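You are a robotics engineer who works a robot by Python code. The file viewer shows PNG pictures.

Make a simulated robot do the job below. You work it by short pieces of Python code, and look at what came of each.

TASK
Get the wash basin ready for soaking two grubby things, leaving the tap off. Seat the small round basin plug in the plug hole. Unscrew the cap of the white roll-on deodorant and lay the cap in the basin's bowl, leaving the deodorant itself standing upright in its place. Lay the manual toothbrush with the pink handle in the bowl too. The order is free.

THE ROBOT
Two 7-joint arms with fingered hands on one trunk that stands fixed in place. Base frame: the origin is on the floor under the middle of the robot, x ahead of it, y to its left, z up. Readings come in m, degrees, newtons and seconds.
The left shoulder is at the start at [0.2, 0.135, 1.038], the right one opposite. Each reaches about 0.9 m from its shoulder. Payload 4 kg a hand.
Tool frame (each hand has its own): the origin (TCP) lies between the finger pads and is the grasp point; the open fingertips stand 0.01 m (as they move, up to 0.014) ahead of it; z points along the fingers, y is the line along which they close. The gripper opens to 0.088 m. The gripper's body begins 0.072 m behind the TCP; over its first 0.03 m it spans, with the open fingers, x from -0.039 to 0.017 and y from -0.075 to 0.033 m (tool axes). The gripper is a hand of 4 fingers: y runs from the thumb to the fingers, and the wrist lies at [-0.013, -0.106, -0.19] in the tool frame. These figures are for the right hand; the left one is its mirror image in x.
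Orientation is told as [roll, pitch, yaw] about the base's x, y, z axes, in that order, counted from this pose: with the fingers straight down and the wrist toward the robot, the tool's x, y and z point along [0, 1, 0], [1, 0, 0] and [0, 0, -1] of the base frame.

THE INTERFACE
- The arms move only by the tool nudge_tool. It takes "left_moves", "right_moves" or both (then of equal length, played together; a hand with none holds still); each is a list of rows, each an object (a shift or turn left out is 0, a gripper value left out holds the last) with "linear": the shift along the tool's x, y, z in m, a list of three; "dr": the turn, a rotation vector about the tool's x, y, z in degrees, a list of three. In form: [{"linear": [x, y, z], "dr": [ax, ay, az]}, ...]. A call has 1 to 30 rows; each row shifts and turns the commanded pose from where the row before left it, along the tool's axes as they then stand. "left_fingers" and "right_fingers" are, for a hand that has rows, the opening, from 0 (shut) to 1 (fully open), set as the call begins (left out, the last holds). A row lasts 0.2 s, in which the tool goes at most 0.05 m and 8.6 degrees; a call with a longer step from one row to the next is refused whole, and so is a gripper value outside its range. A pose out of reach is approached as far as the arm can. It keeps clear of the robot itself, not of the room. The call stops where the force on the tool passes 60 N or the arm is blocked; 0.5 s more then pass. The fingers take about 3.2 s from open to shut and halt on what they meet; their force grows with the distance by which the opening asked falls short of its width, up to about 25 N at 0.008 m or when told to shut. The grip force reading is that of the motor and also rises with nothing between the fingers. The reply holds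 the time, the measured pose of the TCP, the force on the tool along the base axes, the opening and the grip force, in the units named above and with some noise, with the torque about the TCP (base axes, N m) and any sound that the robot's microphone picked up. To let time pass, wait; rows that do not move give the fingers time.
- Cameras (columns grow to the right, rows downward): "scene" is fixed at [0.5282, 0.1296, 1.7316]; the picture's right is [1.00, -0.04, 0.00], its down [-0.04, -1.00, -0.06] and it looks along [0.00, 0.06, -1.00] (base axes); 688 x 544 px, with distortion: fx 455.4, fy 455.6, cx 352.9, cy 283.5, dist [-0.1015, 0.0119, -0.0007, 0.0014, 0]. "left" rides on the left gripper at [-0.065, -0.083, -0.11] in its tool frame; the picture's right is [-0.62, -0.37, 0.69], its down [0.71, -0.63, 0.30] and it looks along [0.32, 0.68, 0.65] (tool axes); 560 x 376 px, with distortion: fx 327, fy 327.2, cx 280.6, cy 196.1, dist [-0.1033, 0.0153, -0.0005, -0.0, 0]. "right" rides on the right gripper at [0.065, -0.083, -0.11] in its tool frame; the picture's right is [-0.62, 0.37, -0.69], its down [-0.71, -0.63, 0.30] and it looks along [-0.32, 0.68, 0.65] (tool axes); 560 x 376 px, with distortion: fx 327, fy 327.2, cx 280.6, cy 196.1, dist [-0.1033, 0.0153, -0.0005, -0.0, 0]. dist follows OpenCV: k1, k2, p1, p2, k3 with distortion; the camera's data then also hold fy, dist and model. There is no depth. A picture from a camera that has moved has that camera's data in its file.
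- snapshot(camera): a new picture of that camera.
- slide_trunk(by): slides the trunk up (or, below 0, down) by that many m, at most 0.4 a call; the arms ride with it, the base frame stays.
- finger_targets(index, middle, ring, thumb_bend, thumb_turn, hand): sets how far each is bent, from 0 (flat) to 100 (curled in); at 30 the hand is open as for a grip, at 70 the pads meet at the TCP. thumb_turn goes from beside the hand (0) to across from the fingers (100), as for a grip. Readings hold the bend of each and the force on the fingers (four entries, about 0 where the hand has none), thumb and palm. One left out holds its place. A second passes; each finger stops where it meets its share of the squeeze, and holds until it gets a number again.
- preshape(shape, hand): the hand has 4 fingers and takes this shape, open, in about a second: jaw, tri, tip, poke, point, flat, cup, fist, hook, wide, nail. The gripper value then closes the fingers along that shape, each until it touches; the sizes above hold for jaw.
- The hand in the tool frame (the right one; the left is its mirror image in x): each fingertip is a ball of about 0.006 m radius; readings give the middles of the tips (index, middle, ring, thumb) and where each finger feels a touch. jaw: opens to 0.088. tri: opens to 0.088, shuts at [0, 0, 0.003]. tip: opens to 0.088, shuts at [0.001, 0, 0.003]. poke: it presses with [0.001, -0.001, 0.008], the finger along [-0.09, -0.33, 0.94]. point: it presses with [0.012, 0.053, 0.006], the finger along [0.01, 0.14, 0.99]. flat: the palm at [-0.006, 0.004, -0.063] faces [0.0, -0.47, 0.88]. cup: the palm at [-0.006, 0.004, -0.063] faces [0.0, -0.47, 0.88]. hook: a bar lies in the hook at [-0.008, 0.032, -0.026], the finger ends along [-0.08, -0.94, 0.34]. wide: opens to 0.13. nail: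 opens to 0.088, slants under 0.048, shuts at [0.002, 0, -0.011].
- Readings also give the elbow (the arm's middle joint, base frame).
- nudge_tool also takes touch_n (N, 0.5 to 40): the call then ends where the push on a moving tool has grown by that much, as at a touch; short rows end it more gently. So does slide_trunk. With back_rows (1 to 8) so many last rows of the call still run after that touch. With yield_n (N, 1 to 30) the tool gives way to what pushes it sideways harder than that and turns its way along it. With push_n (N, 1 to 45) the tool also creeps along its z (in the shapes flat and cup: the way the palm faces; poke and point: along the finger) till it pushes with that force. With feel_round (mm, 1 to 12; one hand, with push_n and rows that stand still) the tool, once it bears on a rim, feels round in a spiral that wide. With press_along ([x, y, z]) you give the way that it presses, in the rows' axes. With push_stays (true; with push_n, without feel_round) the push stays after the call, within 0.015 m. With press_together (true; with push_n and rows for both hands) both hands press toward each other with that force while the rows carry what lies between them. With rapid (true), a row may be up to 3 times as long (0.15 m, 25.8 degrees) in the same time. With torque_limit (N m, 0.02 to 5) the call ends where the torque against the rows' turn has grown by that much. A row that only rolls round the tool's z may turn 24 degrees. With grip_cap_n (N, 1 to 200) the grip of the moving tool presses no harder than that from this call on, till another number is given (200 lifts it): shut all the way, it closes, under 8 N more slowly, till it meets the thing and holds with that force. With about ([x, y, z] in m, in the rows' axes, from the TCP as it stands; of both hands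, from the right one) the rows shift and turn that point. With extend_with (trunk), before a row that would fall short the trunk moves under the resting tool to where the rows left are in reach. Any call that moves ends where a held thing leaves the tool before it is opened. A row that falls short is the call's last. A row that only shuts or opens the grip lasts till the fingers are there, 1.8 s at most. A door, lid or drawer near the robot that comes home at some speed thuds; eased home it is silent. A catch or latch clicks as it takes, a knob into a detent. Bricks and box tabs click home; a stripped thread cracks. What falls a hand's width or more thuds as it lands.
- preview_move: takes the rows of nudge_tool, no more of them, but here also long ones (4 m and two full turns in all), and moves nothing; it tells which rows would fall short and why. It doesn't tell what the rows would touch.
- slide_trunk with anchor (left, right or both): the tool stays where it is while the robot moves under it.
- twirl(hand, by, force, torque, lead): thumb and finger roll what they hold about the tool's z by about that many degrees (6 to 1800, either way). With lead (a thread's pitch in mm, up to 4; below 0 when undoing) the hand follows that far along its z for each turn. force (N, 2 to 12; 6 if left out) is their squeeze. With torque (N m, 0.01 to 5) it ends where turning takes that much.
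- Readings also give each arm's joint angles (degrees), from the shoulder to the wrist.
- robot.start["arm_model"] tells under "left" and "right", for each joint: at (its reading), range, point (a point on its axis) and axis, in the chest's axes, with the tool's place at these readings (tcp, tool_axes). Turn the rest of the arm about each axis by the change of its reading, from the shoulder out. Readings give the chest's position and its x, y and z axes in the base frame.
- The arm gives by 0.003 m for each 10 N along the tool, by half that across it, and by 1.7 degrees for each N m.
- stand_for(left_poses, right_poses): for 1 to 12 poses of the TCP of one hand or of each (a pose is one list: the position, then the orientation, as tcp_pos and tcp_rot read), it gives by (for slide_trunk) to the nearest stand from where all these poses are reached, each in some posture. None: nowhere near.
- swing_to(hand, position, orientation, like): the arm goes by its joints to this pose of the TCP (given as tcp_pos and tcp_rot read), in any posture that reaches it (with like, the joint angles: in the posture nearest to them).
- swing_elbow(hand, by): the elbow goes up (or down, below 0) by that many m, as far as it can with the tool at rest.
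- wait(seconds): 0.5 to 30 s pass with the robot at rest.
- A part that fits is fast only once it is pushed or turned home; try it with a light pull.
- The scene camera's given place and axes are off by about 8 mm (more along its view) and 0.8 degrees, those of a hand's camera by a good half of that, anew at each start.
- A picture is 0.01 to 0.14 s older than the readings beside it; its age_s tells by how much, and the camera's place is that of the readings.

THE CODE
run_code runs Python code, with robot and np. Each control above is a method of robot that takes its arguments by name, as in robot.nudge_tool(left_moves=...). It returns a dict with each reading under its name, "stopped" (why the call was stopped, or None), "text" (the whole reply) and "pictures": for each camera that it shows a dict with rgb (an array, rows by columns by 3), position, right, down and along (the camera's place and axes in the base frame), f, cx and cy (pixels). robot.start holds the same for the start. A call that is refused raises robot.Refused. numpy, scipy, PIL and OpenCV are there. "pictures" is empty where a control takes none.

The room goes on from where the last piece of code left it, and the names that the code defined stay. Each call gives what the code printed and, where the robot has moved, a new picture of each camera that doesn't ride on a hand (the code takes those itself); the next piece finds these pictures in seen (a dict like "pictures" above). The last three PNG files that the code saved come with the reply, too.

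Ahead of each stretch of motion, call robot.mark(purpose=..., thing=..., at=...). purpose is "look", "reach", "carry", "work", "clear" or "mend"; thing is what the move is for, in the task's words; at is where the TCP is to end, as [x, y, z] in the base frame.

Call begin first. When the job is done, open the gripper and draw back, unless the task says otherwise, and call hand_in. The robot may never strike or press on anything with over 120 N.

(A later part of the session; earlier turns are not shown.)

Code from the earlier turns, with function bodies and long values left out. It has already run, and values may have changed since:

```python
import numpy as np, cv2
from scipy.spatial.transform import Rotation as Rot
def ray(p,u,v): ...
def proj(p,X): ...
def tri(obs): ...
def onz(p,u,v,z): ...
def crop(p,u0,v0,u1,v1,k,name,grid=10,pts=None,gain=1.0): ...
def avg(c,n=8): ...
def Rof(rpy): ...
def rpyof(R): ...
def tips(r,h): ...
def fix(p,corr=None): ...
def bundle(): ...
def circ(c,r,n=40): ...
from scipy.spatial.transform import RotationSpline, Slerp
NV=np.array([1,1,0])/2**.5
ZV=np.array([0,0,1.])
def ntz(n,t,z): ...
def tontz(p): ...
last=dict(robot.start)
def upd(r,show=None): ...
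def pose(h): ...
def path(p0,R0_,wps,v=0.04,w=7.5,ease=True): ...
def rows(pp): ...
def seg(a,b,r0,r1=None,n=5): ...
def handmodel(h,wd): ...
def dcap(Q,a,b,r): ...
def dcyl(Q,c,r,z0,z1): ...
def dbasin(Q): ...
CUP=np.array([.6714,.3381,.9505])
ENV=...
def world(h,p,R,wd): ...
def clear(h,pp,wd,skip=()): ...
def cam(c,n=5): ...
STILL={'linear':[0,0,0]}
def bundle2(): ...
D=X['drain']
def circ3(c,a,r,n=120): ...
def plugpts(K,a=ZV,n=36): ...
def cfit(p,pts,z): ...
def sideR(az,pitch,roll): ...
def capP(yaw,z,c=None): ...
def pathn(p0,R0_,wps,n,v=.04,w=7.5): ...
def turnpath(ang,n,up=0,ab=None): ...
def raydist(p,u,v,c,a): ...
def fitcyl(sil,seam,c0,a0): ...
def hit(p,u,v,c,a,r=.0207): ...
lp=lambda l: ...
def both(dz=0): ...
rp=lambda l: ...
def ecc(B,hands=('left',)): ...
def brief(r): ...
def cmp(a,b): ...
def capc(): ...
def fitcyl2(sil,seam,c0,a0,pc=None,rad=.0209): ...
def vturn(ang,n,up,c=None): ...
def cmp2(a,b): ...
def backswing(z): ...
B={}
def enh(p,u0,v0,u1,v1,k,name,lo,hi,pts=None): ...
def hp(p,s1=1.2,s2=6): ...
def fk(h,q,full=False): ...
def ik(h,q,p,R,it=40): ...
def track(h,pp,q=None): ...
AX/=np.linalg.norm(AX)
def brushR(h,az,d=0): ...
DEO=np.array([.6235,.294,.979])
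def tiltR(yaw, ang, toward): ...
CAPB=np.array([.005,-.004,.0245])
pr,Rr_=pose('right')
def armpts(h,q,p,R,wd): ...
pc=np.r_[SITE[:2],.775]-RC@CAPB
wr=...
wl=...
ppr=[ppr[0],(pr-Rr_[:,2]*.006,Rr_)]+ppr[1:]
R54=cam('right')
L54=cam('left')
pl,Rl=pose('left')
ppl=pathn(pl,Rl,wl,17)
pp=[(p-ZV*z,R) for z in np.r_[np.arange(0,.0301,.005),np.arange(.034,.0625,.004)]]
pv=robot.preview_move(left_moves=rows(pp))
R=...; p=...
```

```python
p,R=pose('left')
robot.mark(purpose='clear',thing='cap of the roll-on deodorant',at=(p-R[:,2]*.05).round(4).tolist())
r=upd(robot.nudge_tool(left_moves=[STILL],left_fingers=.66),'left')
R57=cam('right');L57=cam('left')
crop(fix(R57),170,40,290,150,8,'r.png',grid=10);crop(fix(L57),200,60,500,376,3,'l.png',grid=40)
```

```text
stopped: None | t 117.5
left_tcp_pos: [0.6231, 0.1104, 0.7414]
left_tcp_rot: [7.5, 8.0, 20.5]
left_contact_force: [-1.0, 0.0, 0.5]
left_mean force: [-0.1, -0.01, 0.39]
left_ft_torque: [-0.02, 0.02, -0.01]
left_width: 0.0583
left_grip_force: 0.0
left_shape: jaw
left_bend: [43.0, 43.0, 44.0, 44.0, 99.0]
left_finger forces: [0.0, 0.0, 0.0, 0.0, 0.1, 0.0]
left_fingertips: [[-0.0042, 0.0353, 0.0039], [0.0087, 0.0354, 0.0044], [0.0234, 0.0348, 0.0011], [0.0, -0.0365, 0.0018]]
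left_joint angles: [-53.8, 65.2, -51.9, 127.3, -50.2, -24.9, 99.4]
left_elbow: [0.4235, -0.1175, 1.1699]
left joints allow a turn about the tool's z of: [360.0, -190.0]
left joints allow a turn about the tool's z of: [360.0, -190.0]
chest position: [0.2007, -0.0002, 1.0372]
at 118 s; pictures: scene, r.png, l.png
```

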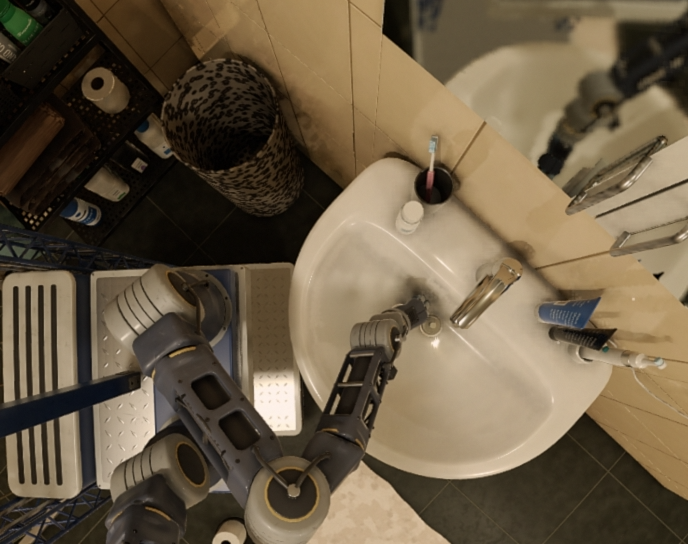

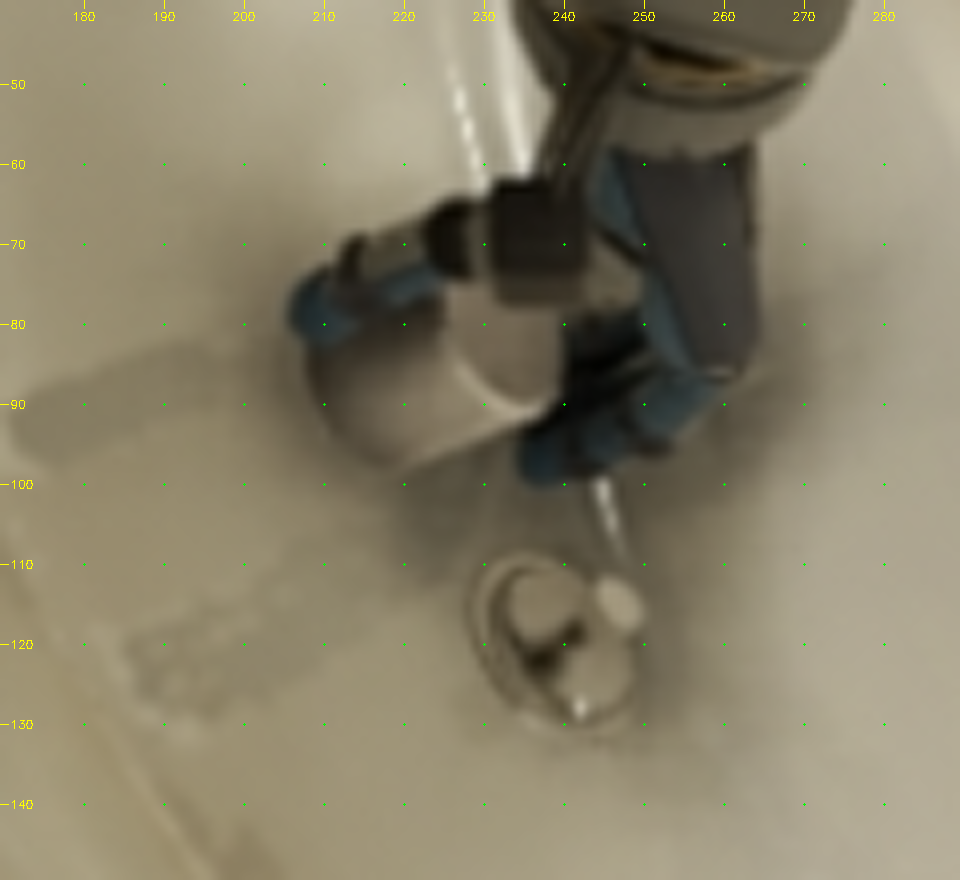

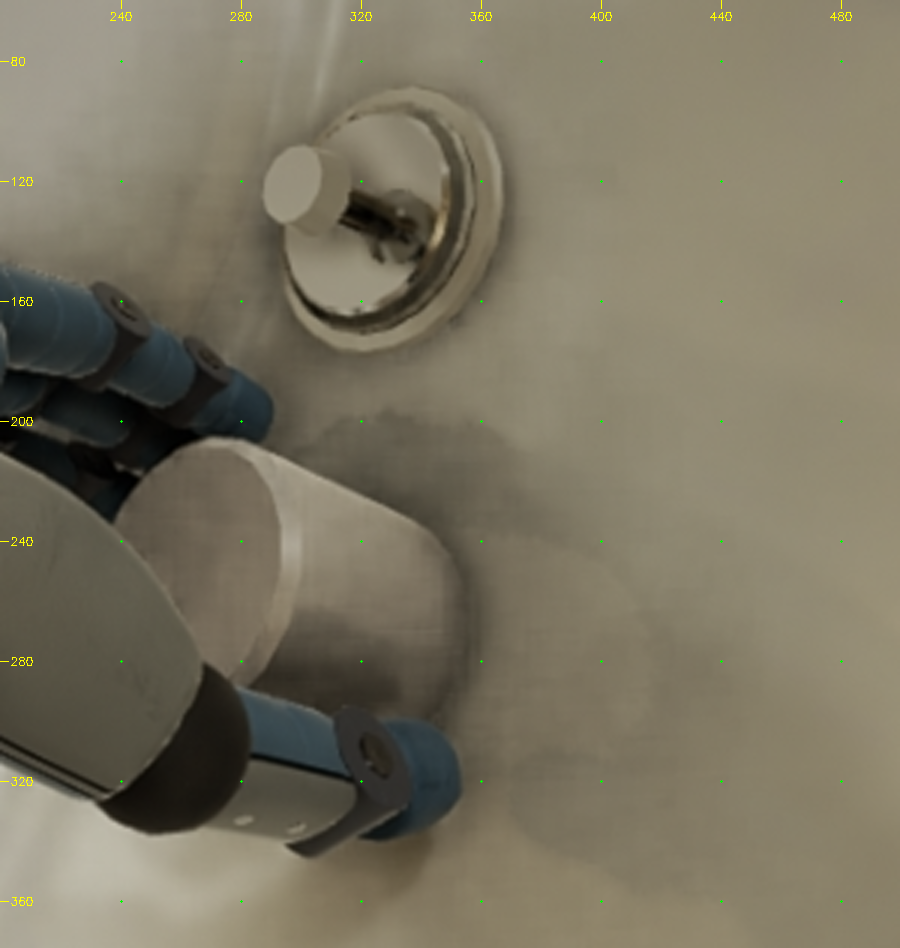

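```python
p,R=pose('left');CAPW=p+R@CAPB;CAPN=-R[:,2]
S57=cam('scene')
ENV['deo']=lambda Q:np.minimum(dcyl(Q,DEO,.021,.85,.954),dcyl(Q,DEO,.0175,.85,DEO[2]))
ENV['cap']=lambda Q:dcyl(Q,CAPW+CAPN*.03,.023,.70,.765)
ENV['plug']=lambda Q:dcyl(Q,D,.023,.70,.738)
print(onz(fix(S57),413,211,.978))
G=B['neck_top']-AX*.013
for az in(15,20,25,30,35):
    for d in(0,5,10):
        RB=brushR('left',az,d);pb=G-RB[:,2]*.002
        pp=[(pb-RB[:,2]*s,RB) for s in(.06,.04,.02,0)]
        c=clear('left',pp,.026,skip=('brush','handles','basin','cap','plug','tap'))
        Q,e=track('left',path(p,R,[(p-R[:,2]*.05,R),pp[0],pp[-1]]))
        print(az,d,{k:v[:2] for k,v in c.items()},Q[-1].round(),round(e,4),fk('left',Q[-1],True)[2][3].round(2))
ov=np.vstack([circ([*DEO[:2],z],r_) for z,r_ in((.853,.0205),(.978,.017))]+[circ(CUP,.034),np.array([B['neck_top'],B['neck_bot']])])
crop(fix(S57),380,125,470,245,8,'s.png',pts=ov)
```

```text
[0.6253 0.2889 0.978 ]
15 0 {'wall': (0.009, 'fing'), 'deo': (0.027, 'thumb'), 'cup': (0.011, 'fing')} [-28.  43. -56. 136.  17. -40. 140.] 0.225 [0.45 0.04 1.29]
15 5 {'wall': (0.009, 'fing'), 'deo': (0.032, 'thumb'), 'cup': (0.012, 'fing')} [-27.  40. -57. 136.  11. -36. 138.] 0.1784 [0.43 0.05 1.3 ]
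15 10 {'wall': (0.009, 'fing'), 'deo': (0.037, 'thumb'), 'cup': (0.012, 'fing')} [-26.  37. -57. 135.   6. -32. 136.] 0.1309 [0.42 0.06 1.31]
20 0 {'wall': (0.011, 'fing'), 'deo': (0.021, 'palm'), 'cup': (0.011, 'fing')} [-35.  49. -63. 134.  19. -30. 144.] 0.2095 [ 0.45 -0.    1.26]
20 5 {'wall': (0.011, 'fing'), 'deo': (0.027, 'palm'), 'cup': (0.011, 'fing')} [-34.  45. -64. 134.  13. -27. 142.] 0.1646 [0.44 0.01 1.28]
20 10 {'wall': (0.01, 'fing'), 'deo': (0.033, 'palm'), 'cup': (0.012, 'fing')} [-33.  42. -64. 133.   6. -23. 142.] 0.1194 [0.43 0.02 1.3 ]
25 0 {'wall': (0.013, 'fing'), 'deo': (0.014, 'palm'), 'cup': (0.011, 'fing')} [-40.  54. -69. 131.  19. -19. 149.] 0.176 [ 0.45 -0.03  1.24]
25 5 {'wall': (0.012, 'fing'), 'deo': (0.021, 'palm'), 'cup': (0.011, 'fing')} [-39.  50. -69. 131.  12. -17. 149.] 0.1369 [ 0.44 -0.02  1.26]
25 10 {'wall': (0.012, 'fing'), 'deo': (0.029, 'palm'), 'cup': (0.011, 'fing')} [-38.  47. -69. 130.   4. -14. 150.] 0.0958 [ 0.43 -0.    1.28]
30 0 {'wall': (0.014, 'fing'), 'deo': (0.01, 'palm'), 'cup': (0.011, 'fing')} [-44.  59. -74. 128.  16.  -9. 155.] 0.1346 [ 0.45 -0.06  1.21]
30 5 {'wall': (0.014, 'fing'), 'deo': (0.018, 'palm'), 'cup': (0.011, 'fing')} [-42.  55. -73. 128.   8.  -7. 156.] 0.1 [ 0.45 -0.04  1.24]
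30 10 {'wall': (0.013, 'fing'), 'deo': (0.024, 'palm'), 'cup': (0.011, 'fing')} [-40.  50. -72. 127.  -1.  -5. 158.] 0.063 [ 0.44 -0.02  1.26]
35 0 {'wall': (0.016, 'fing'), 'deo': (0.006, 'palm'), 'cup': (0.01, 'fing')} [-45.  63. -76. 125.  12.   0. 161.] 0.0873 [ 0.45 -0.07  1.2 ]
35 5 {'wall': (0.015, 'fing'), 'deo': (0.013, 'palm'), 'cup': (0.01, 'fing')} [-43.  57. -74. 125.   4.   2. 162.] 0.0581 [ 0.45 -0.05  1.23]
35 10 {'wall': (0.015, 'fing'), 'deo': (0.021, 'palm'), 'cup': (0.011, 'fing')} [-41.  51. -72. 124.  -6.   4. 164.] 0.0252 [ 0.44 -0.03  1.25]
at 118 s; pictures: s.png
```

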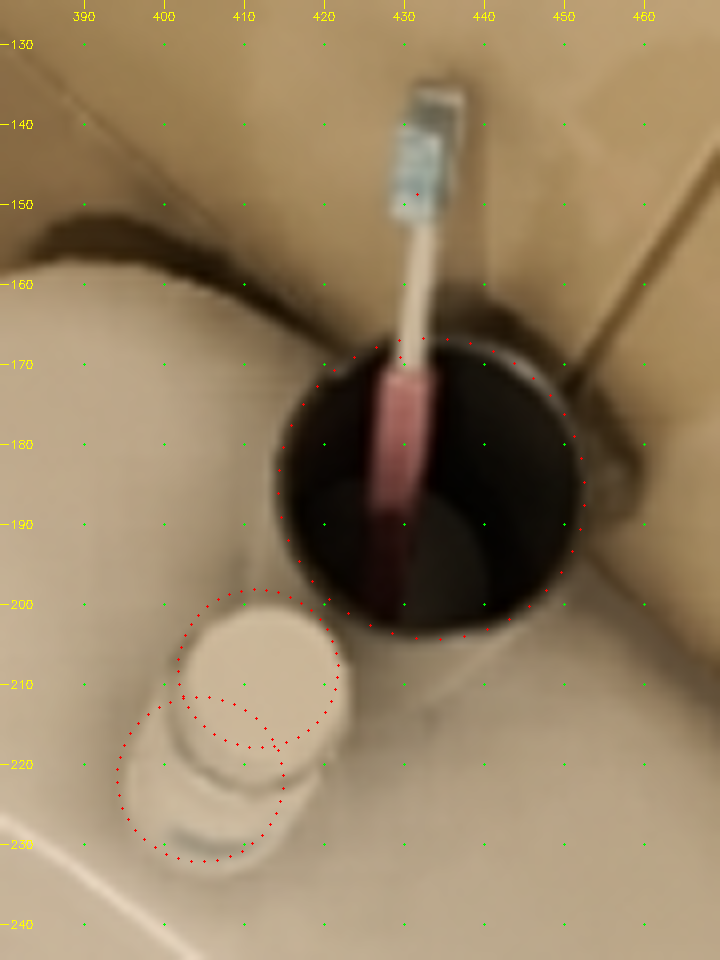

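```python
DEO=np.array([.6248,.2915,.979])
RB=brushR('left',23,4);pb=G-RB[:,2]*.002
pre=pb-RB[:,2]*.028
p,R=pose('left');p1=p-R[:,2]*.042
SH=np.array([.2,.135,1.037]);WL=np.array([.013,-.106,-.19])
q=np.array(last['left_joint angles']);q[3]=144;print('min dist',np.linalg.norm(fk('left',q,True)[2][5]-SH))
sl=Slerp([0,1],Rot.from_matrix([R,RB]))
def mk(x):
    Z=lambda a:Rot.from_euler('z',a,degrees=True).as_matrix()
    return [(x[0:3],Z(x[4]*100)@sl(np.clip(x[3],0,1)).as_matrix()),(x[5:8],Z(x[9]*100)@sl(np.clip(x[8],0,1)).as_matrix()),(pre,RB)]
HM=np.vstack(list(handmodel('left',.05).values()))
def cost(x,show=False):
    pp=pathn(p1,R,mk(x),24);P=np.array([a for a,b in pp]);RR=np.array([b for a,b in pp])
    W=np.linalg.norm(P+RR@WL-SH,axis=1)
    Q=(P[:,None]+np.einsum('nij,kj->nki',RR,HM[:,:3]))
    c=np.linalg.norm(np.diff(P,axis=0),axis=1).sum()+.1*(Rot.from_matrix(RR[1:])*Rot.from_matrix(RR[:-1]).inv()).magnitude().sum()
    c+=20*np.clip(.305-W,0,None).max()
    for e,m in(('deo',.028),('tap',.035),('cup',.015),('wall',.02),('brush',.012)):
        d=(ENV[e](Q.reshape(-1,3)).reshape(len(P),-1)-HM[:,3])[1:-2].min()
        c+=20*max(0,m-d)
    c+=20*np.clip(np.minimum(Q@NV+HM[:,3]-.585,.88-Q[...,2]),0,None)[1:].max()
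    if show: print(W.round(3))
    return c
from scipy.optimize import minimize
x0=np.array([.575,.19,.93,.3,.15,.59,.31,1.02,.75,.08])
s=minimize(cost,x0,method='Nelder-Mead',options=dict(maxfev=1500,initial_simplex=np.vstack([x0,x0+np.diag([.015,.015,.015,.1,.08]*2)])))
print(s.fun,s.x.round(3));cost(s.x,True)
ppb=path(p1,R,mk(s.x),v=.03,w=7)
print(len(ppb),clear('left',ppb,.05))
Q,e=track('left',[(p1,R)]+ppb);print(e)
for q,(a,b) in list(zip(Q[1:],ppb))[::2]: print(q.round(),a.round(3))
print(robot.preview_move(left_moves=rows([(p,R)]+ppb))['text'])
```

```text
min dist 0.2827945302114795
0.6731880692181101 [0.592 0.173 0.932 0.168 0.215 0.611 0.291 1.021 0.641 0.24 ]
[0.371 0.363 0.349 0.338 0.33  0.324 0.321 0.32  0.314 0.309 0.307 0.305
 0.305 0.306 0.307 0.31  0.313 0.317 0.317 0.315 0.313 0.313 0.314 0.316
 0.318]
22 {'wall': (0.033, 'fing', 21), 'deo': (0.028, 'fing', 11), 'cup': (0.027, 'fing', 20), 'tap': (0.034, 'palm', 1), 'handles': (0.168, 'cam', 15), 'brush': (0.023, 'fing', 20), 'basin': (0.029, 'fing', 0), 'cap': (0.013, 'fing', 0), 'plug': (0.033, 'fing', 0)}
3.839621177818405e-05
[-52.  56. -51. 127. -60. -18. 103.] [0.63  0.107 0.783]
[-53.  47. -53. 132. -59. -12. 107.] [0.618 0.125 0.826]
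[-54.  34. -55. 136. -58.  -0. 113.] [0.603 0.149 0.881]
[-57.  24. -58. 137. -54.  12. 117.] [0.593 0.172 0.93 ]
[-70.  23. -75. 139. -56.  13. 129.] [0.589 0.196 0.968]
[-77.  27. -86. 140. -54.  11. 139.] [0.591 0.22  0.997]
[-76.  34. -90. 140. -49.   8. 147.] [0.597 0.246 1.014]
[-71.  40. -89. 138. -42.   5. 156.] [0.606 0.273 1.022]
[-63.  47. -87. 138. -33.  -1. 163.] [0.615 0.304 1.019]
[-55.  52. -84. 138. -21. -13. 167.] [0.624 0.338 1.007]
[-46.  55. -78. 138.  -9. -21. 170.] [0.632 0.367 0.994]
every row is in reach
left fingertips at the last pose, as now bent (base frame): [[0.622, 0.404, 0.978], [0.622, 0.398, 0.965], [0.619, 0.39, 0.954], [0.65, 0.345, 1.005]]
at 118 s; pictures: scene
```

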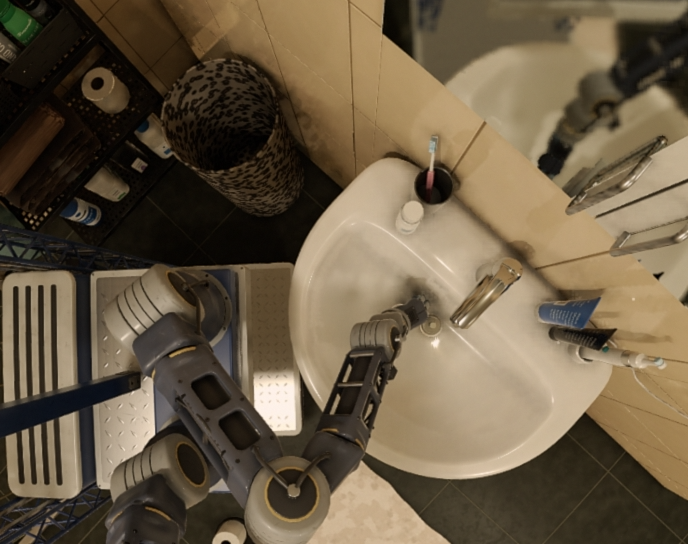

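```python
RU=Rot.from_rotvec(np.cross(AX,ZV)/np.linalg.norm(np.cross(AX,ZV))*np.radians(14)).as_matrix()@RB
pu=np.array([.660,.355,1.125])
test=[(p,R)]+ppb+[(pb,RB),(pb+ZV*.03+np.array([0,-.01,0]),RB),(pu,RU),(ntz(.52,-.35,1.05),Slerp([0,1],Rot.from_matrix([RU,Rof([0,0,45])]))(.5).as_matrix()),(ntz(.47,-.48,.85),Rof([0,0,45])),(ntz(.475,-.48,.735),Rof([0,0,45]))]
print(len(test),robot.preview_move(left_moves=rows(test))['text'])
```

```text
29 every row is in reach
left fingertips at the last pose, as now bent (base frame): [[0.705, 0.017, 0.73], [0.695, 0.027, 0.73], [0.685, 0.036, 0.733], [0.651, -0.03, 0.732]]
at 118 s; pictures: scene
```

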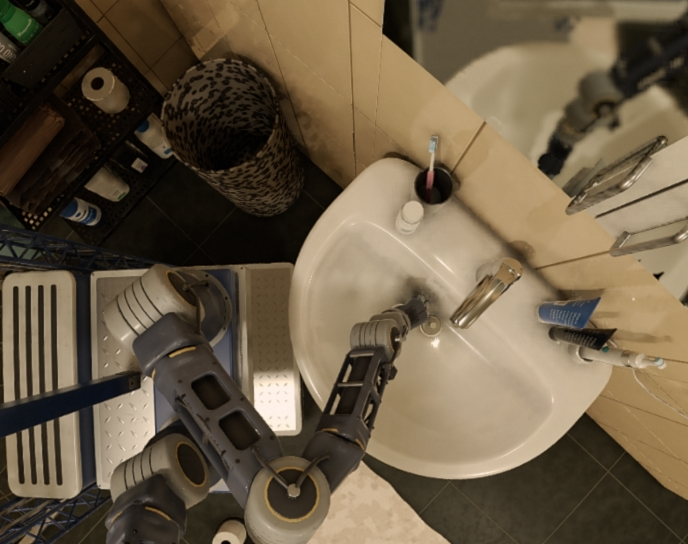

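```python
pp=[(p-R[:,2]*s_,R) for s_ in(0,.005,.016,.03,.042)]
r=upd(robot.nudge_tool(left_moves=rows(pp)))
if not r['stopped']:
    p,R=pose('left');ppb=path(p,R,mk(s.x),v=.03,w=7)
    robot.mark(purpose='reach',thing='manual toothbrush with the pink handle',at=pb.round(4).tolist())
    r=upd(robot.nudge_tool(left_moves=rows(ppb),left_fingers=.28),'left')
R58=cam('right');L58=cam('left');S58=cam('scene')
crop(fix(R58),170,40,290,150,8,'r.png',grid=10)
crop(fix(L58),0,0,560,376,2,'l.png',grid=40,pts=np.array(list(B.values())),gain=1.3)
print(pre,rpyof(RB))
```

```text
stopped: None | t 118.7
left joints allow a turn about the tool's z of: [360.0, -190.0]
chest position: [0.2007, -0.0002, 1.0369]
stopped: None | t 123.3
left_tcp_pos: [0.6317, 0.3725, 0.9906]
left_tcp_rot: [-74.9, 25.5, 118.0]
left_contact_force: [-0.5, -0.2, 0.1]
left_ft_torque: [0.01, -0.02, 0.01]
left_width: 0.0273
left_grip_force: 0.1
left_shape: jaw
left_bend: [59.0, 59.0, 58.0, 57.0, 100.0]
left_finger forces: [0.0, 0.0, 0.0, 0.0, 0.0, 0.1]
left_fingertips: [[-0.0058, 0.0178, 0.0031], [0.0097, 0.0182, 0.0031], [0.0225, 0.0195, 0.0007], [0.0003, -0.0189, 0.0013]]
left_joint angles: [-42.5, 48.0, -71.4, 137.9, 10.7, -23.0, 148.9]
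left_elbow: [0.4269, -0.0241, 1.271]
left joints allow a turn about the tool's z of: [160.0, -50.0]
left joints allow a turn about the tool's z of: [160.0, -50.0]
chest position: [0.2006, 0.0, 1.0372]
[0.63337841 0.3735009  0.9909658 ] [-74.86068482  25.67762913 117.87668327]
at 123 s; pictures: scene, r.png, l.png
```

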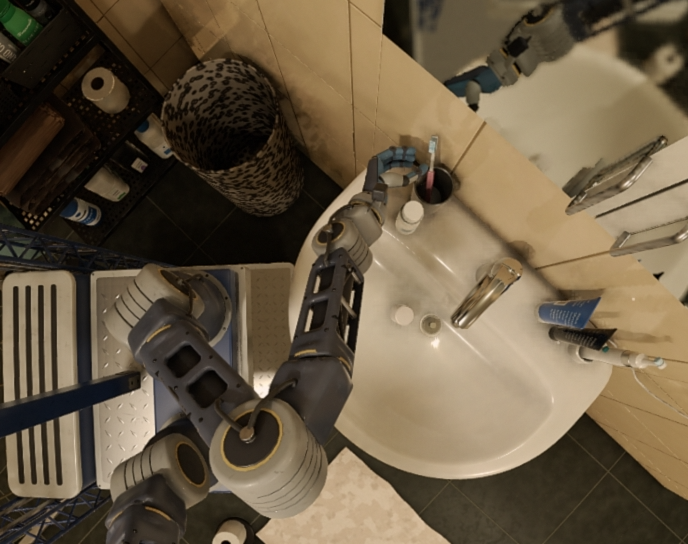

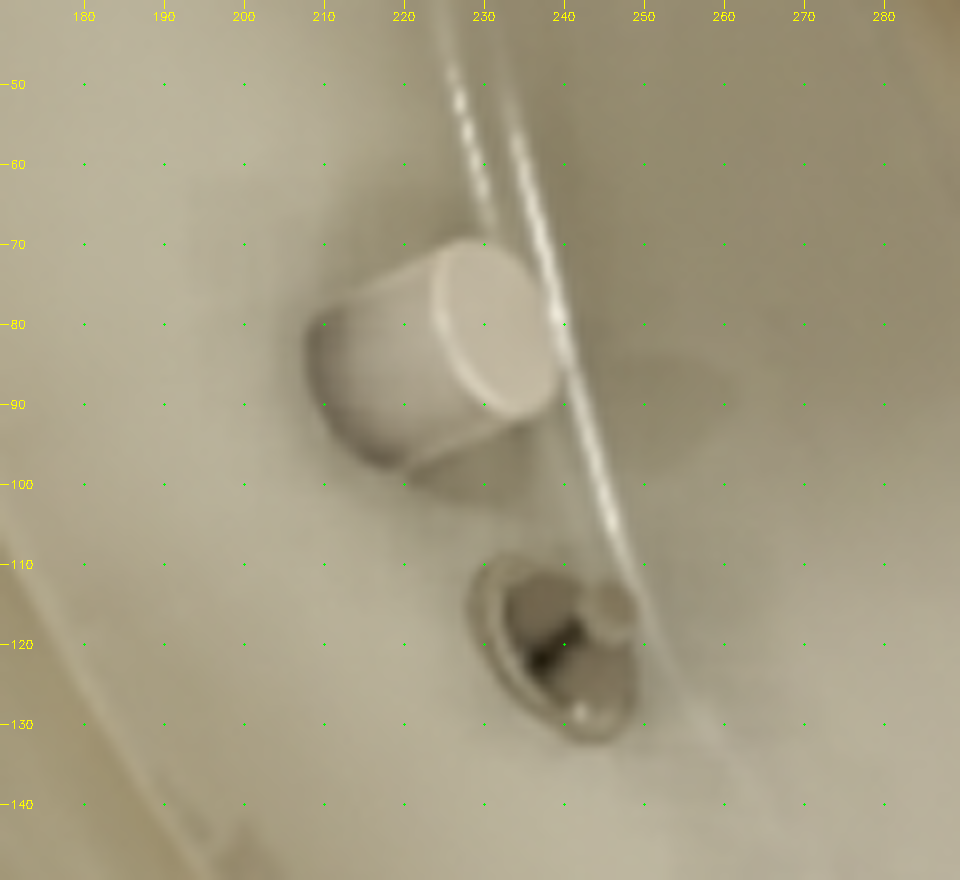

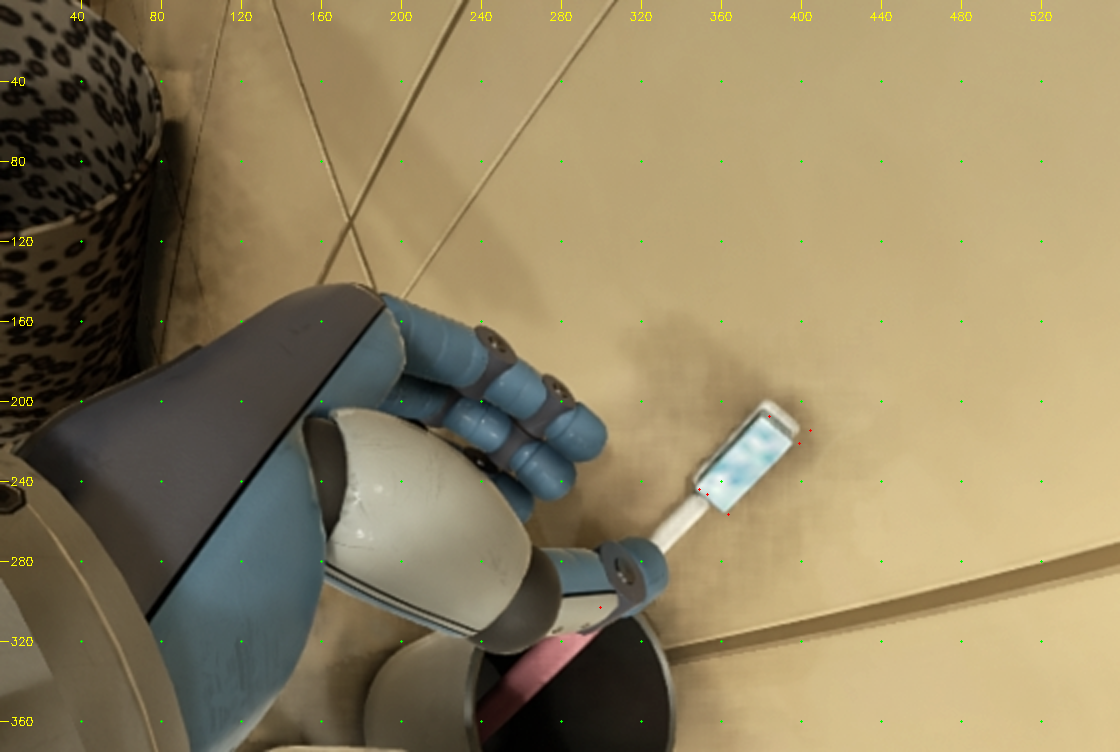

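```python
p,R=pose('left');TP=p+np.array(last['left_fingertips'])@R.T
def sph(pic,c,r_,n=20):
    d=c-pic['position'];d/=np.linalg.norm(d);u=np.cross(d,pic['right']);u/=np.linalg.norm(u);v=np.cross(d,u)
    return np.array([c+r_*(np.cos(a)*u+np.sin(a)*v) for a in np.linspace(0,2*np.pi,n,endpoint=False)])
line=np.array([B['neck_top']-AX*s_ for s_ in np.arange(0,.15,.004)])
fl,fs=fix(L58),fix(S58)
crop(fl,220,180,420,376,5,'l.png',grid=10,pts=np.vstack([line]+[sph(fl,c,.006) for c in TP]),gain=1.2)
crop(fs,385,128,460,208,13,'s.png',grid=10,pts=np.vstack([line]+[sph(fs,c,.006) for c in TP[[0,3]]]),gain=1.3)
```

```text
at 123 s; pictures: l.png, s.png
```

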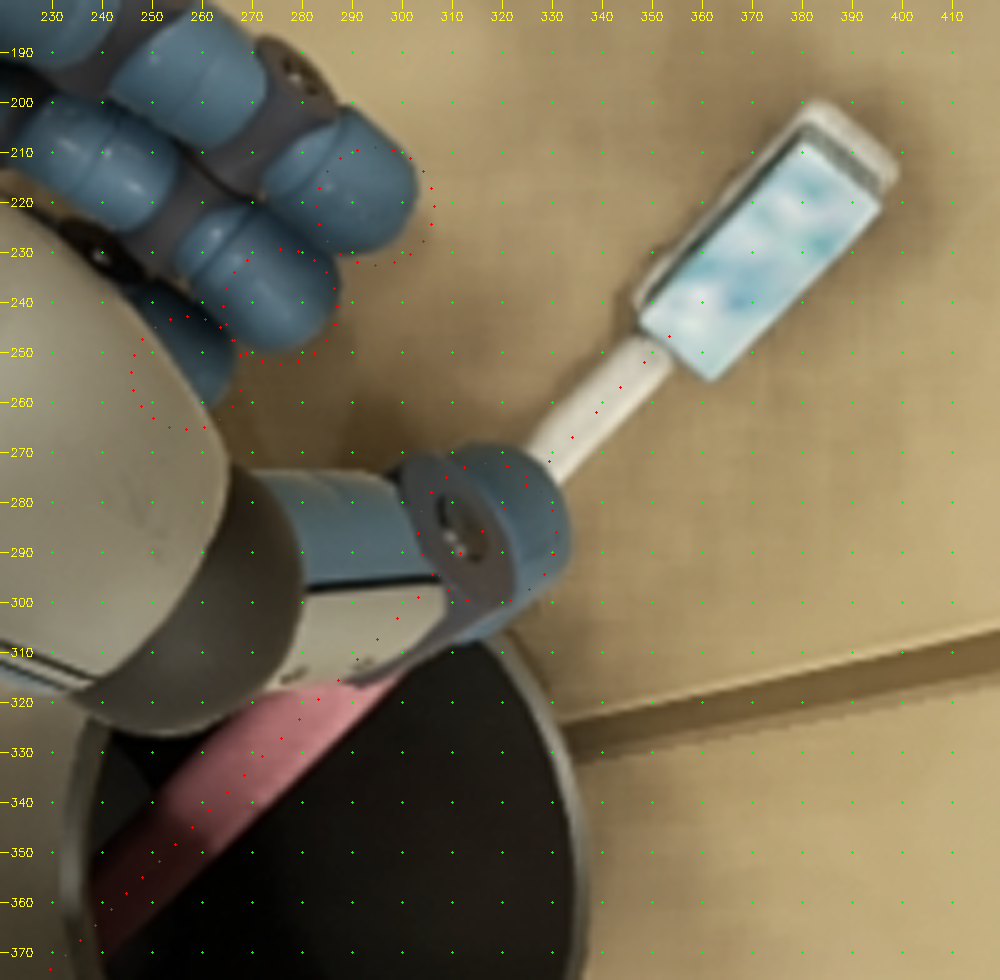

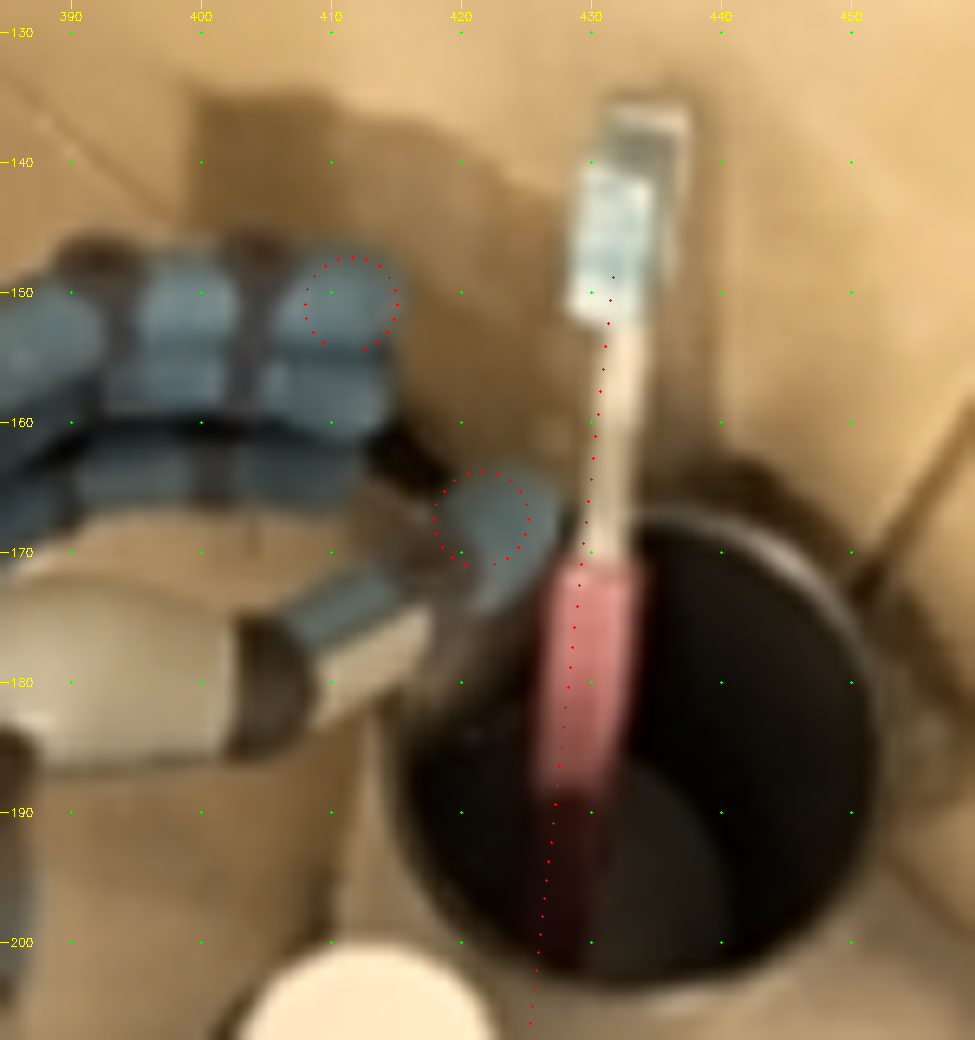

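```python
def settled(h,n=6):
    rs=[robot.snapshot(camera=h) for _ in range(n)]
    if h+'_tcp_pos' not in rs[0]: return pose(h)
    return np.mean([x[h+'_tcp_pos'] for x in rs],0),Rot.from_matrix([Rof(x[h+'_tcp_rot']) for x in rs]).mean().as_matrix()
p,R=settled('left');print(p,rpyof(R))
G=B['neck_top']-AX*.0135+np.array([.0006,0,0])
pb=G-RB@np.array([0,-.0004,.002])
sl=Slerp([0,1],Rot.from_matrix([R,RB]))
pp=[(p+(pb-p)*u,sl(u).as_matrix()) for u in(0,.2,.5,.75,.92,1)]
r=upd(robot.nudge_tool(left_moves=rows(pp),left_fingers=.22),'left')
p,R=settled('left');print('neck in tool',(R.T@(G-p)).round(4),(R.T@AX).round(3))
L59=cam('left');S59=cam('scene');TP=p+np.array(last['left_fingertips'])@R.T
fl,fs=fix(L59),fix(S59)
crop(fl,200,150,420,376,4,'l.png',grid=10,pts=np.vstack([line]+[sph(fl,c,.006) for c in TP]),gain=1.2)
crop(fs,385,128,460,208,13,'s.png',grid=10,pts=np.vstack([line]+[sph(fs,c,.006) for c in TP[[0,3]]]),gain=1.3)
```

```text
[0.6317 0.3725 0.9906] [-74.9  25.5 118. ]
stopped: None | t 124.7
left_tcp_pos: [0.6611, 0.3834, 0.9825]
left_tcp_rot: [-74.8, 25.4, 118.0]
left_contact_force: [0.2, 0.0, -0.1]
left_ft_torque: [-0.01, 0.01, 0.01]
left_width: 0.0208
left_grip_force: 0.1
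left_shape: jaw
left_bend: [61.0, 62.0, 61.0, 61.0, 100.0]
left_finger forces: [0.0, 0.1, 0.1, 0.0, 0.0, 0.1]
left_fingertips: [[-0.0055, 0.0163, 0.0028], [0.0094, 0.0146, 0.0028], [0.022, 0.0161, 0.0019], [0.0001, -0.0162, 0.0028]]
left_joint angles: [-37.6, 49.4, -67.1, 132.2, 14.2, -21.4, 145.9]
left_elbow: [0.4446, -0.0086, 1.2591]
left joints allow a turn about the tool's z of: [170.0, -50.0]
left joints allow a turn about the tool's z of: [170.0, -50.0]
chest position: [0.2007, 0.0, 1.0377]
neck in tool [-0.001  -0.0001 -0.    ] [-0.998  0.004 -0.07 ]
at 125 s; pictures: scene, l.png, s.png
```

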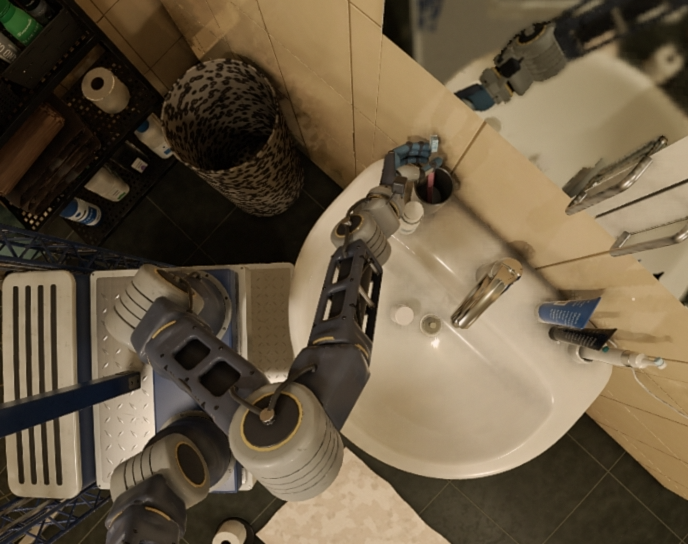

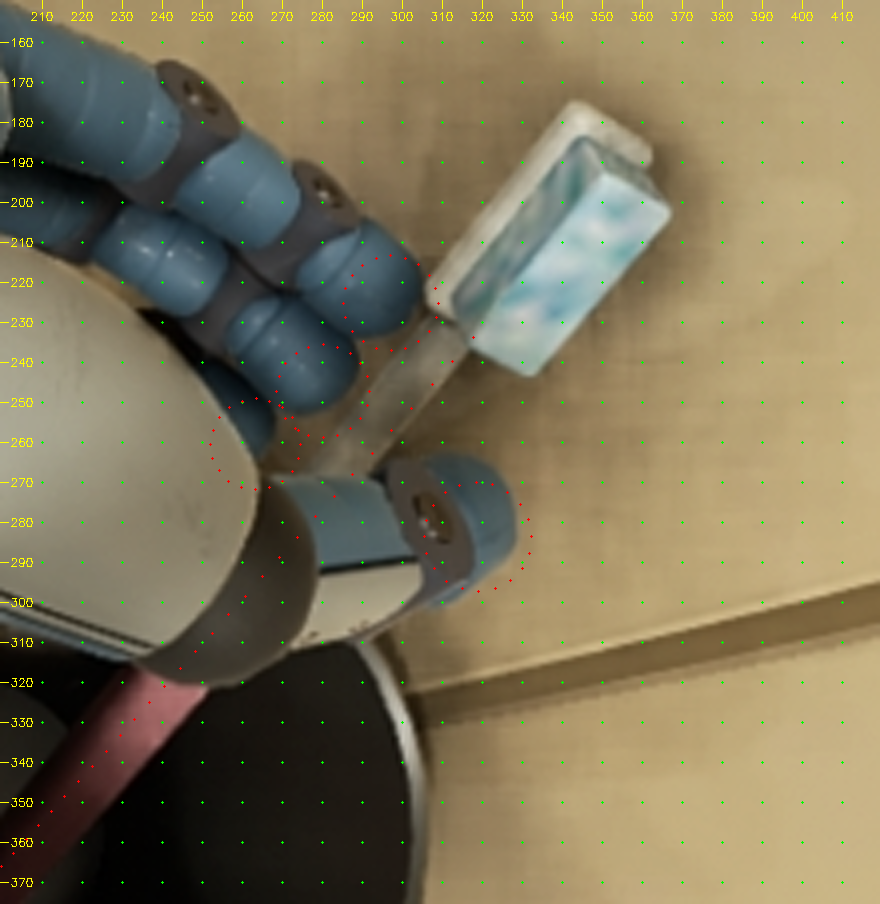

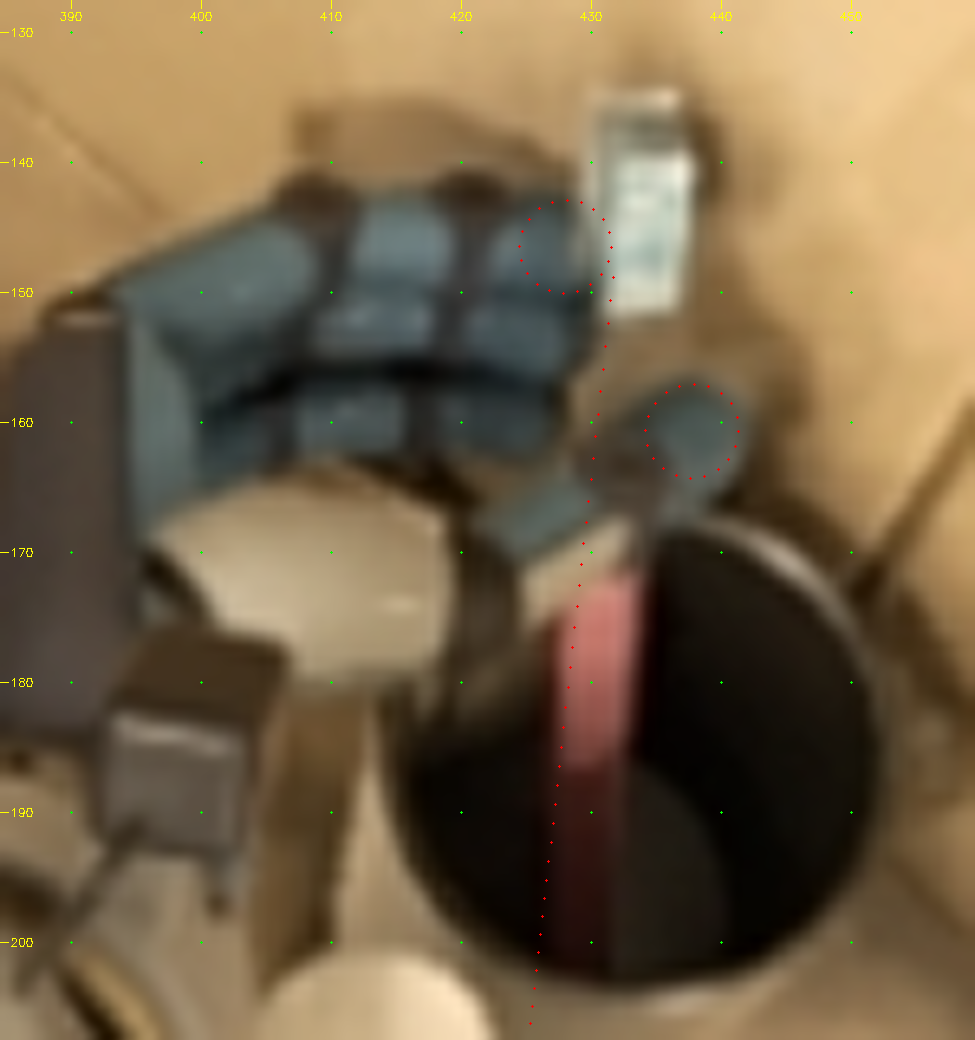

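```python
r=upd(robot.nudge_tool(left_moves=[{'linear':[-.0005,.001,-.0013]}]+[STILL]*6,left_fingers=0,grip_cap_n=8),'left')
p,R=pose('left')
L60=cam('left');S60=cam('scene');TP=p+np.array(last['left_fingertips'])@R.T
fl,fs=fix(L60),fix(S60)
crop(fl,200,150,420,376,4,'l.png',grid=10,pts=np.vstack([line]+[sph(fl,c,.006) for c in TP]),gain=1.2)
crop(fs,385,128,460,208,13,'s.png',grid=10,pts=np.vstack([line]+[sph(fs,c,.006) for c in TP[[0,3]]]),gain=1.3)
```

```text
stopped: None | t 126.5
left_tcp_pos: [0.6574, 0.3859, 0.9842]
left_tcp_rot: [-74.8, 25.4, 118.0]
left_contact_force: [0.6, 0.8, 1.3]
left_mean force: [-0.31, 0.09, 0.38]
left_ft_torque: [0.01, 0.06, -0.02]
left_width: 0.0006
left_grip_force: 7.8
left_shape: jaw
left_bend: [69.0, 70.0, 71.0, 68.0, 100.0]
left_finger forces: [5.3, 1.4, 1.5, 0.0, 7.7, 0.0]
left_fingertips: [[-0.0068, 0.0046, 0.0036], [0.0086, 0.0064, 0.0029], [0.0235, 0.0039, 0.0], [-0.0002, -0.0085, 0.0029]]
left_touch: [[-0.0054, 0.0005, 0.0031], [0.0087, 0.0007, 0.0026], [0.0225, 0.001, 0.0028], [-0.0005, -0.0034, 0.0033]]
left_joint angles: [-37.5, 49.0, -67.2, 132.6, 14.0, -21.7, 145.7]
left_elbow: [0.4439, -0.0067, 1.264]
left joints allow a turn about the tool's z of: [170.0, -50.0]
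left joints allow a turn about the tool's z of: [170.0, -50.0]
chest position: [0.2007, 0.0, 1.0377]
at 127 s; pictures: scene, l.png, s.png
```

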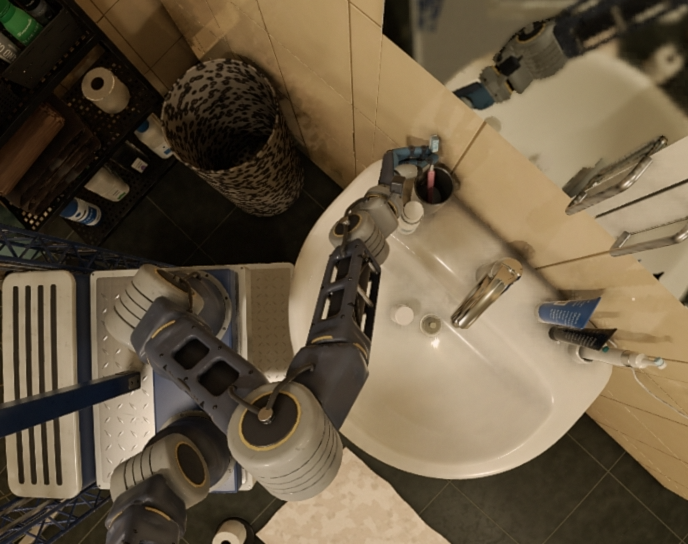

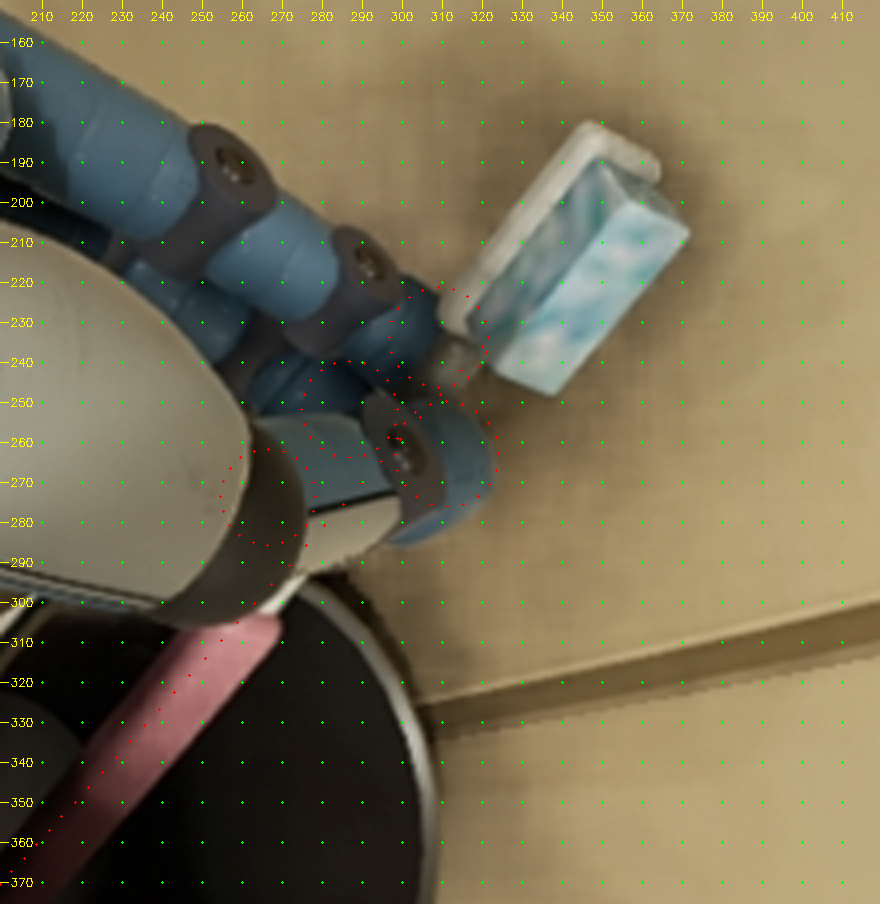

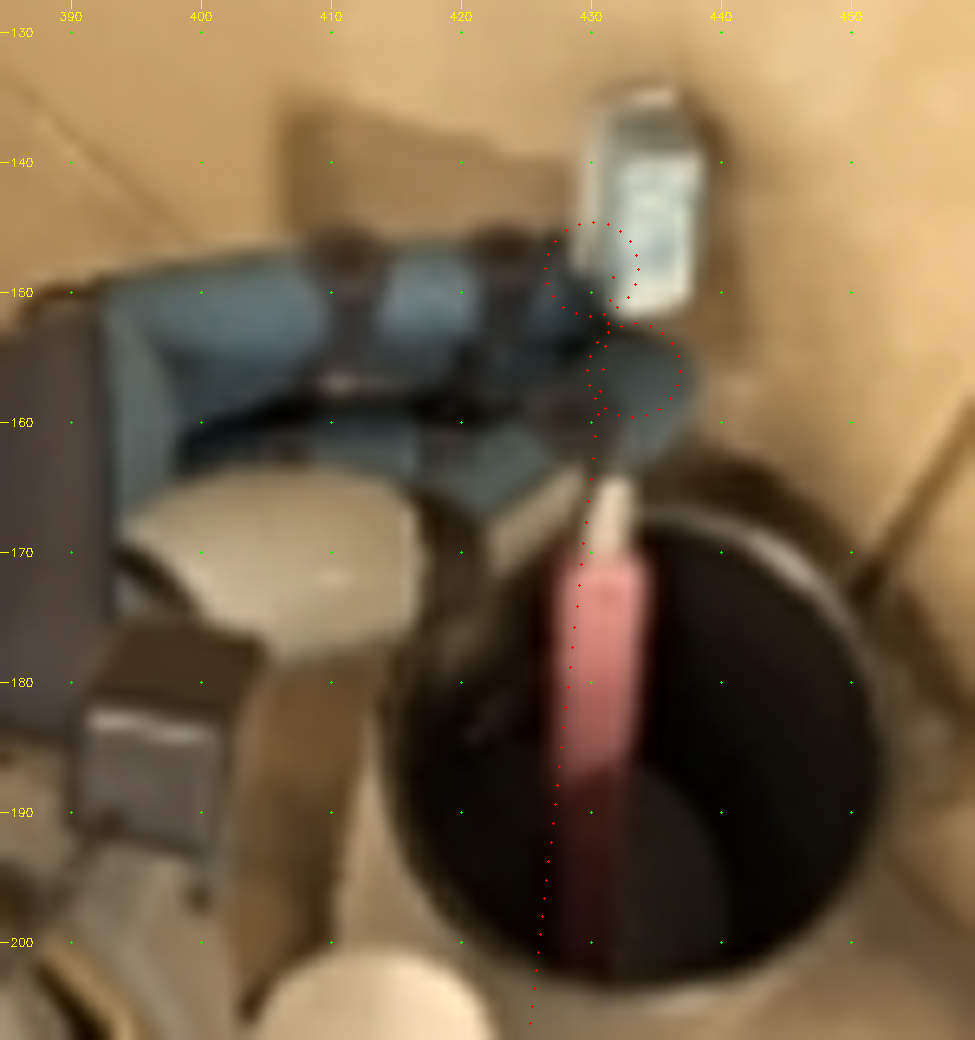

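```python
p,R=pose('left')
BO=np.array([0,-.0014,.003]);BD=np.array([.996,0,.085]);BD/=np.linalg.norm(BD)
BE=BO+BD*.142;BH=BO-BD*.042
E0=p+R@BE;print('end',E0.round(4),'from cup centre',(E0-CUP)[:2].round(4))
a=-R@BD;k=np.cross(a,ZV);k/=np.linalg.norm(k)
def at_end(E,ang):
    Rn=Rot.from_rotvec(k*np.radians(ang)).as_matrix()@R;return (E-Rn@BE,Rn)
wps=[at_end(E0+[0,.001,.012],2),at_end(E0+[0,.006,.06],9),at_end(E0+[-.001,.008,.11],13),at_end(E0+[-.006,.004,.148],14)]
pp=path(p,R,wps,v=.016,w=4)
def bclear(pp,skip=()):
    out={}
    for i,(a_,b_) in enumerate(pp):
        Q=a_+np.linspace(BH,BE,20)@b_.T
        for e,f in ENV.items():
            if e in skip+('brush',): continue
            m=round(float(f(Q).min()-.007),3)
            if e not in out or m<out[e][0]: out[e]=(m,i)
    return out
print(len(pp),clear('left',pp,.005,skip=('brush',)));print(bclear(pp,('cup','basin')))
Q,e=track('left',pp);print(Q.round()[::2])
pv=robot.preview_move(left_moves=rows(pp));print(pv['text'])
LAYE=ntz(.462,-.365,.735);LAYH=ntz(.495,-.546,.735)
if pv['text'].startswith('every'):
    robot.mark(purpose='carry',thing='manual toothbrush with the pink handle',at=(LAYH+(LAYE-LAYH)*.23).round(4).tolist())
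    r=upd(robot.nudge_tool(left_moves=rows(pp)),'left')
    p,R=pose('left');L61=cam('left');S61=cam('scene');bl=p+np.linspace(BH,BE,30)@R.T
    crop(fix(L61),100,100,460,376,3,'l.png',grid=20,pts=bl,gain=1.2)
    crop(fix(S61),385,108,485,248,7,'s.png',grid=10,pts=np.vstack([bl,circ(CUP,.034)]),gain=1.2)
```

```text
end [0.6664 0.321  0.8579] from cup centre [-0.0011 -0.0178]
12 {'wall': (0.014, 'fing', 0), 'deo': (0.026, 'palm', 0), 'cup': (0.008, 'fing', 0), 'tap': (0.161, 'wrist', 0), 'handles': (0.159, 'thumb', 11), 'basin': (0.098, 'fing', 0), 'cap': (0.269, 'wrist', 0), 'plug': (0.322, 'wrist', 0)}
{'wall': (0.006, 0), 'deo': (0.023, 0), 'tap': (0.149, 0), 'handles': (0.164, 11), 'cap': (0.205, 0), 'plug': (0.239, 0)}
[[-37.  49. -67. 132.  14. -22. 146.]
 [-42.  50. -72. 132.  15. -19. 144.]
 [-48.  52. -79. 132.  16. -16. 141.]
 [-52.  52. -85. 131.  15. -13. 139.]
 [-55.  52. -91. 130.  14.  -9. 137.]
 [-59.  51. -95. 129.  13.  -6. 136.]]
every row is in reach
left fingertips at the last pose, as now bent (base frame): [[0.657, 0.364, 1.148], [0.655, 0.361, 1.133], [0.652, 0.354, 1.121], [0.66, 0.35, 1.145]]
stopped: None | t 129.1
left_tcp_pos: [0.6553, 0.357, 1.1435]
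left_tcp_rot: [-80.4, 12.9, 115.8]
left_contact_force: [0.6, 0.9, -0.9]
left_ft_torque: [-0.02, 0.01, 0.01]
left_width: 0.0012
left_grip_force: 8.3
left_shape: jaw
left_bend: [69.0, 70.0, 71.0, 68.0, 100.0]
left_finger forces: [5.0, 1.4, 1.4, 0.0, 7.6, 0.0]
left_fingertips: [[-0.0072, 0.0041, 0.0037], [0.0086, 0.0064, 0.0029], [0.0229, 0.0025, -0.0002], [-0.0002, -0.0085, 0.0029]]
left_touch: [[-0.0065, 0.0011, 0.003], [0.0096, 0.0009, 0.0022], [0.0246, 0.0015, 0.0054], [-0.0002, -0.0039, 0.0034]]
left_joint angles: [-59.7, 49.5, -96.4, 128.9, 15.5, -6.0, 131.7]
left_elbow: [0.3694, -0.0791, 1.2736]
left joints allow a turn about the tool's z of: [170.0, -180.0]
left joints allow a turn about the tool's z of: [170.0, -180.0]
chest position: [0.2006, -0.0001, 1.0377]
at 129 s; pictures: scene, l.png, s.png
```

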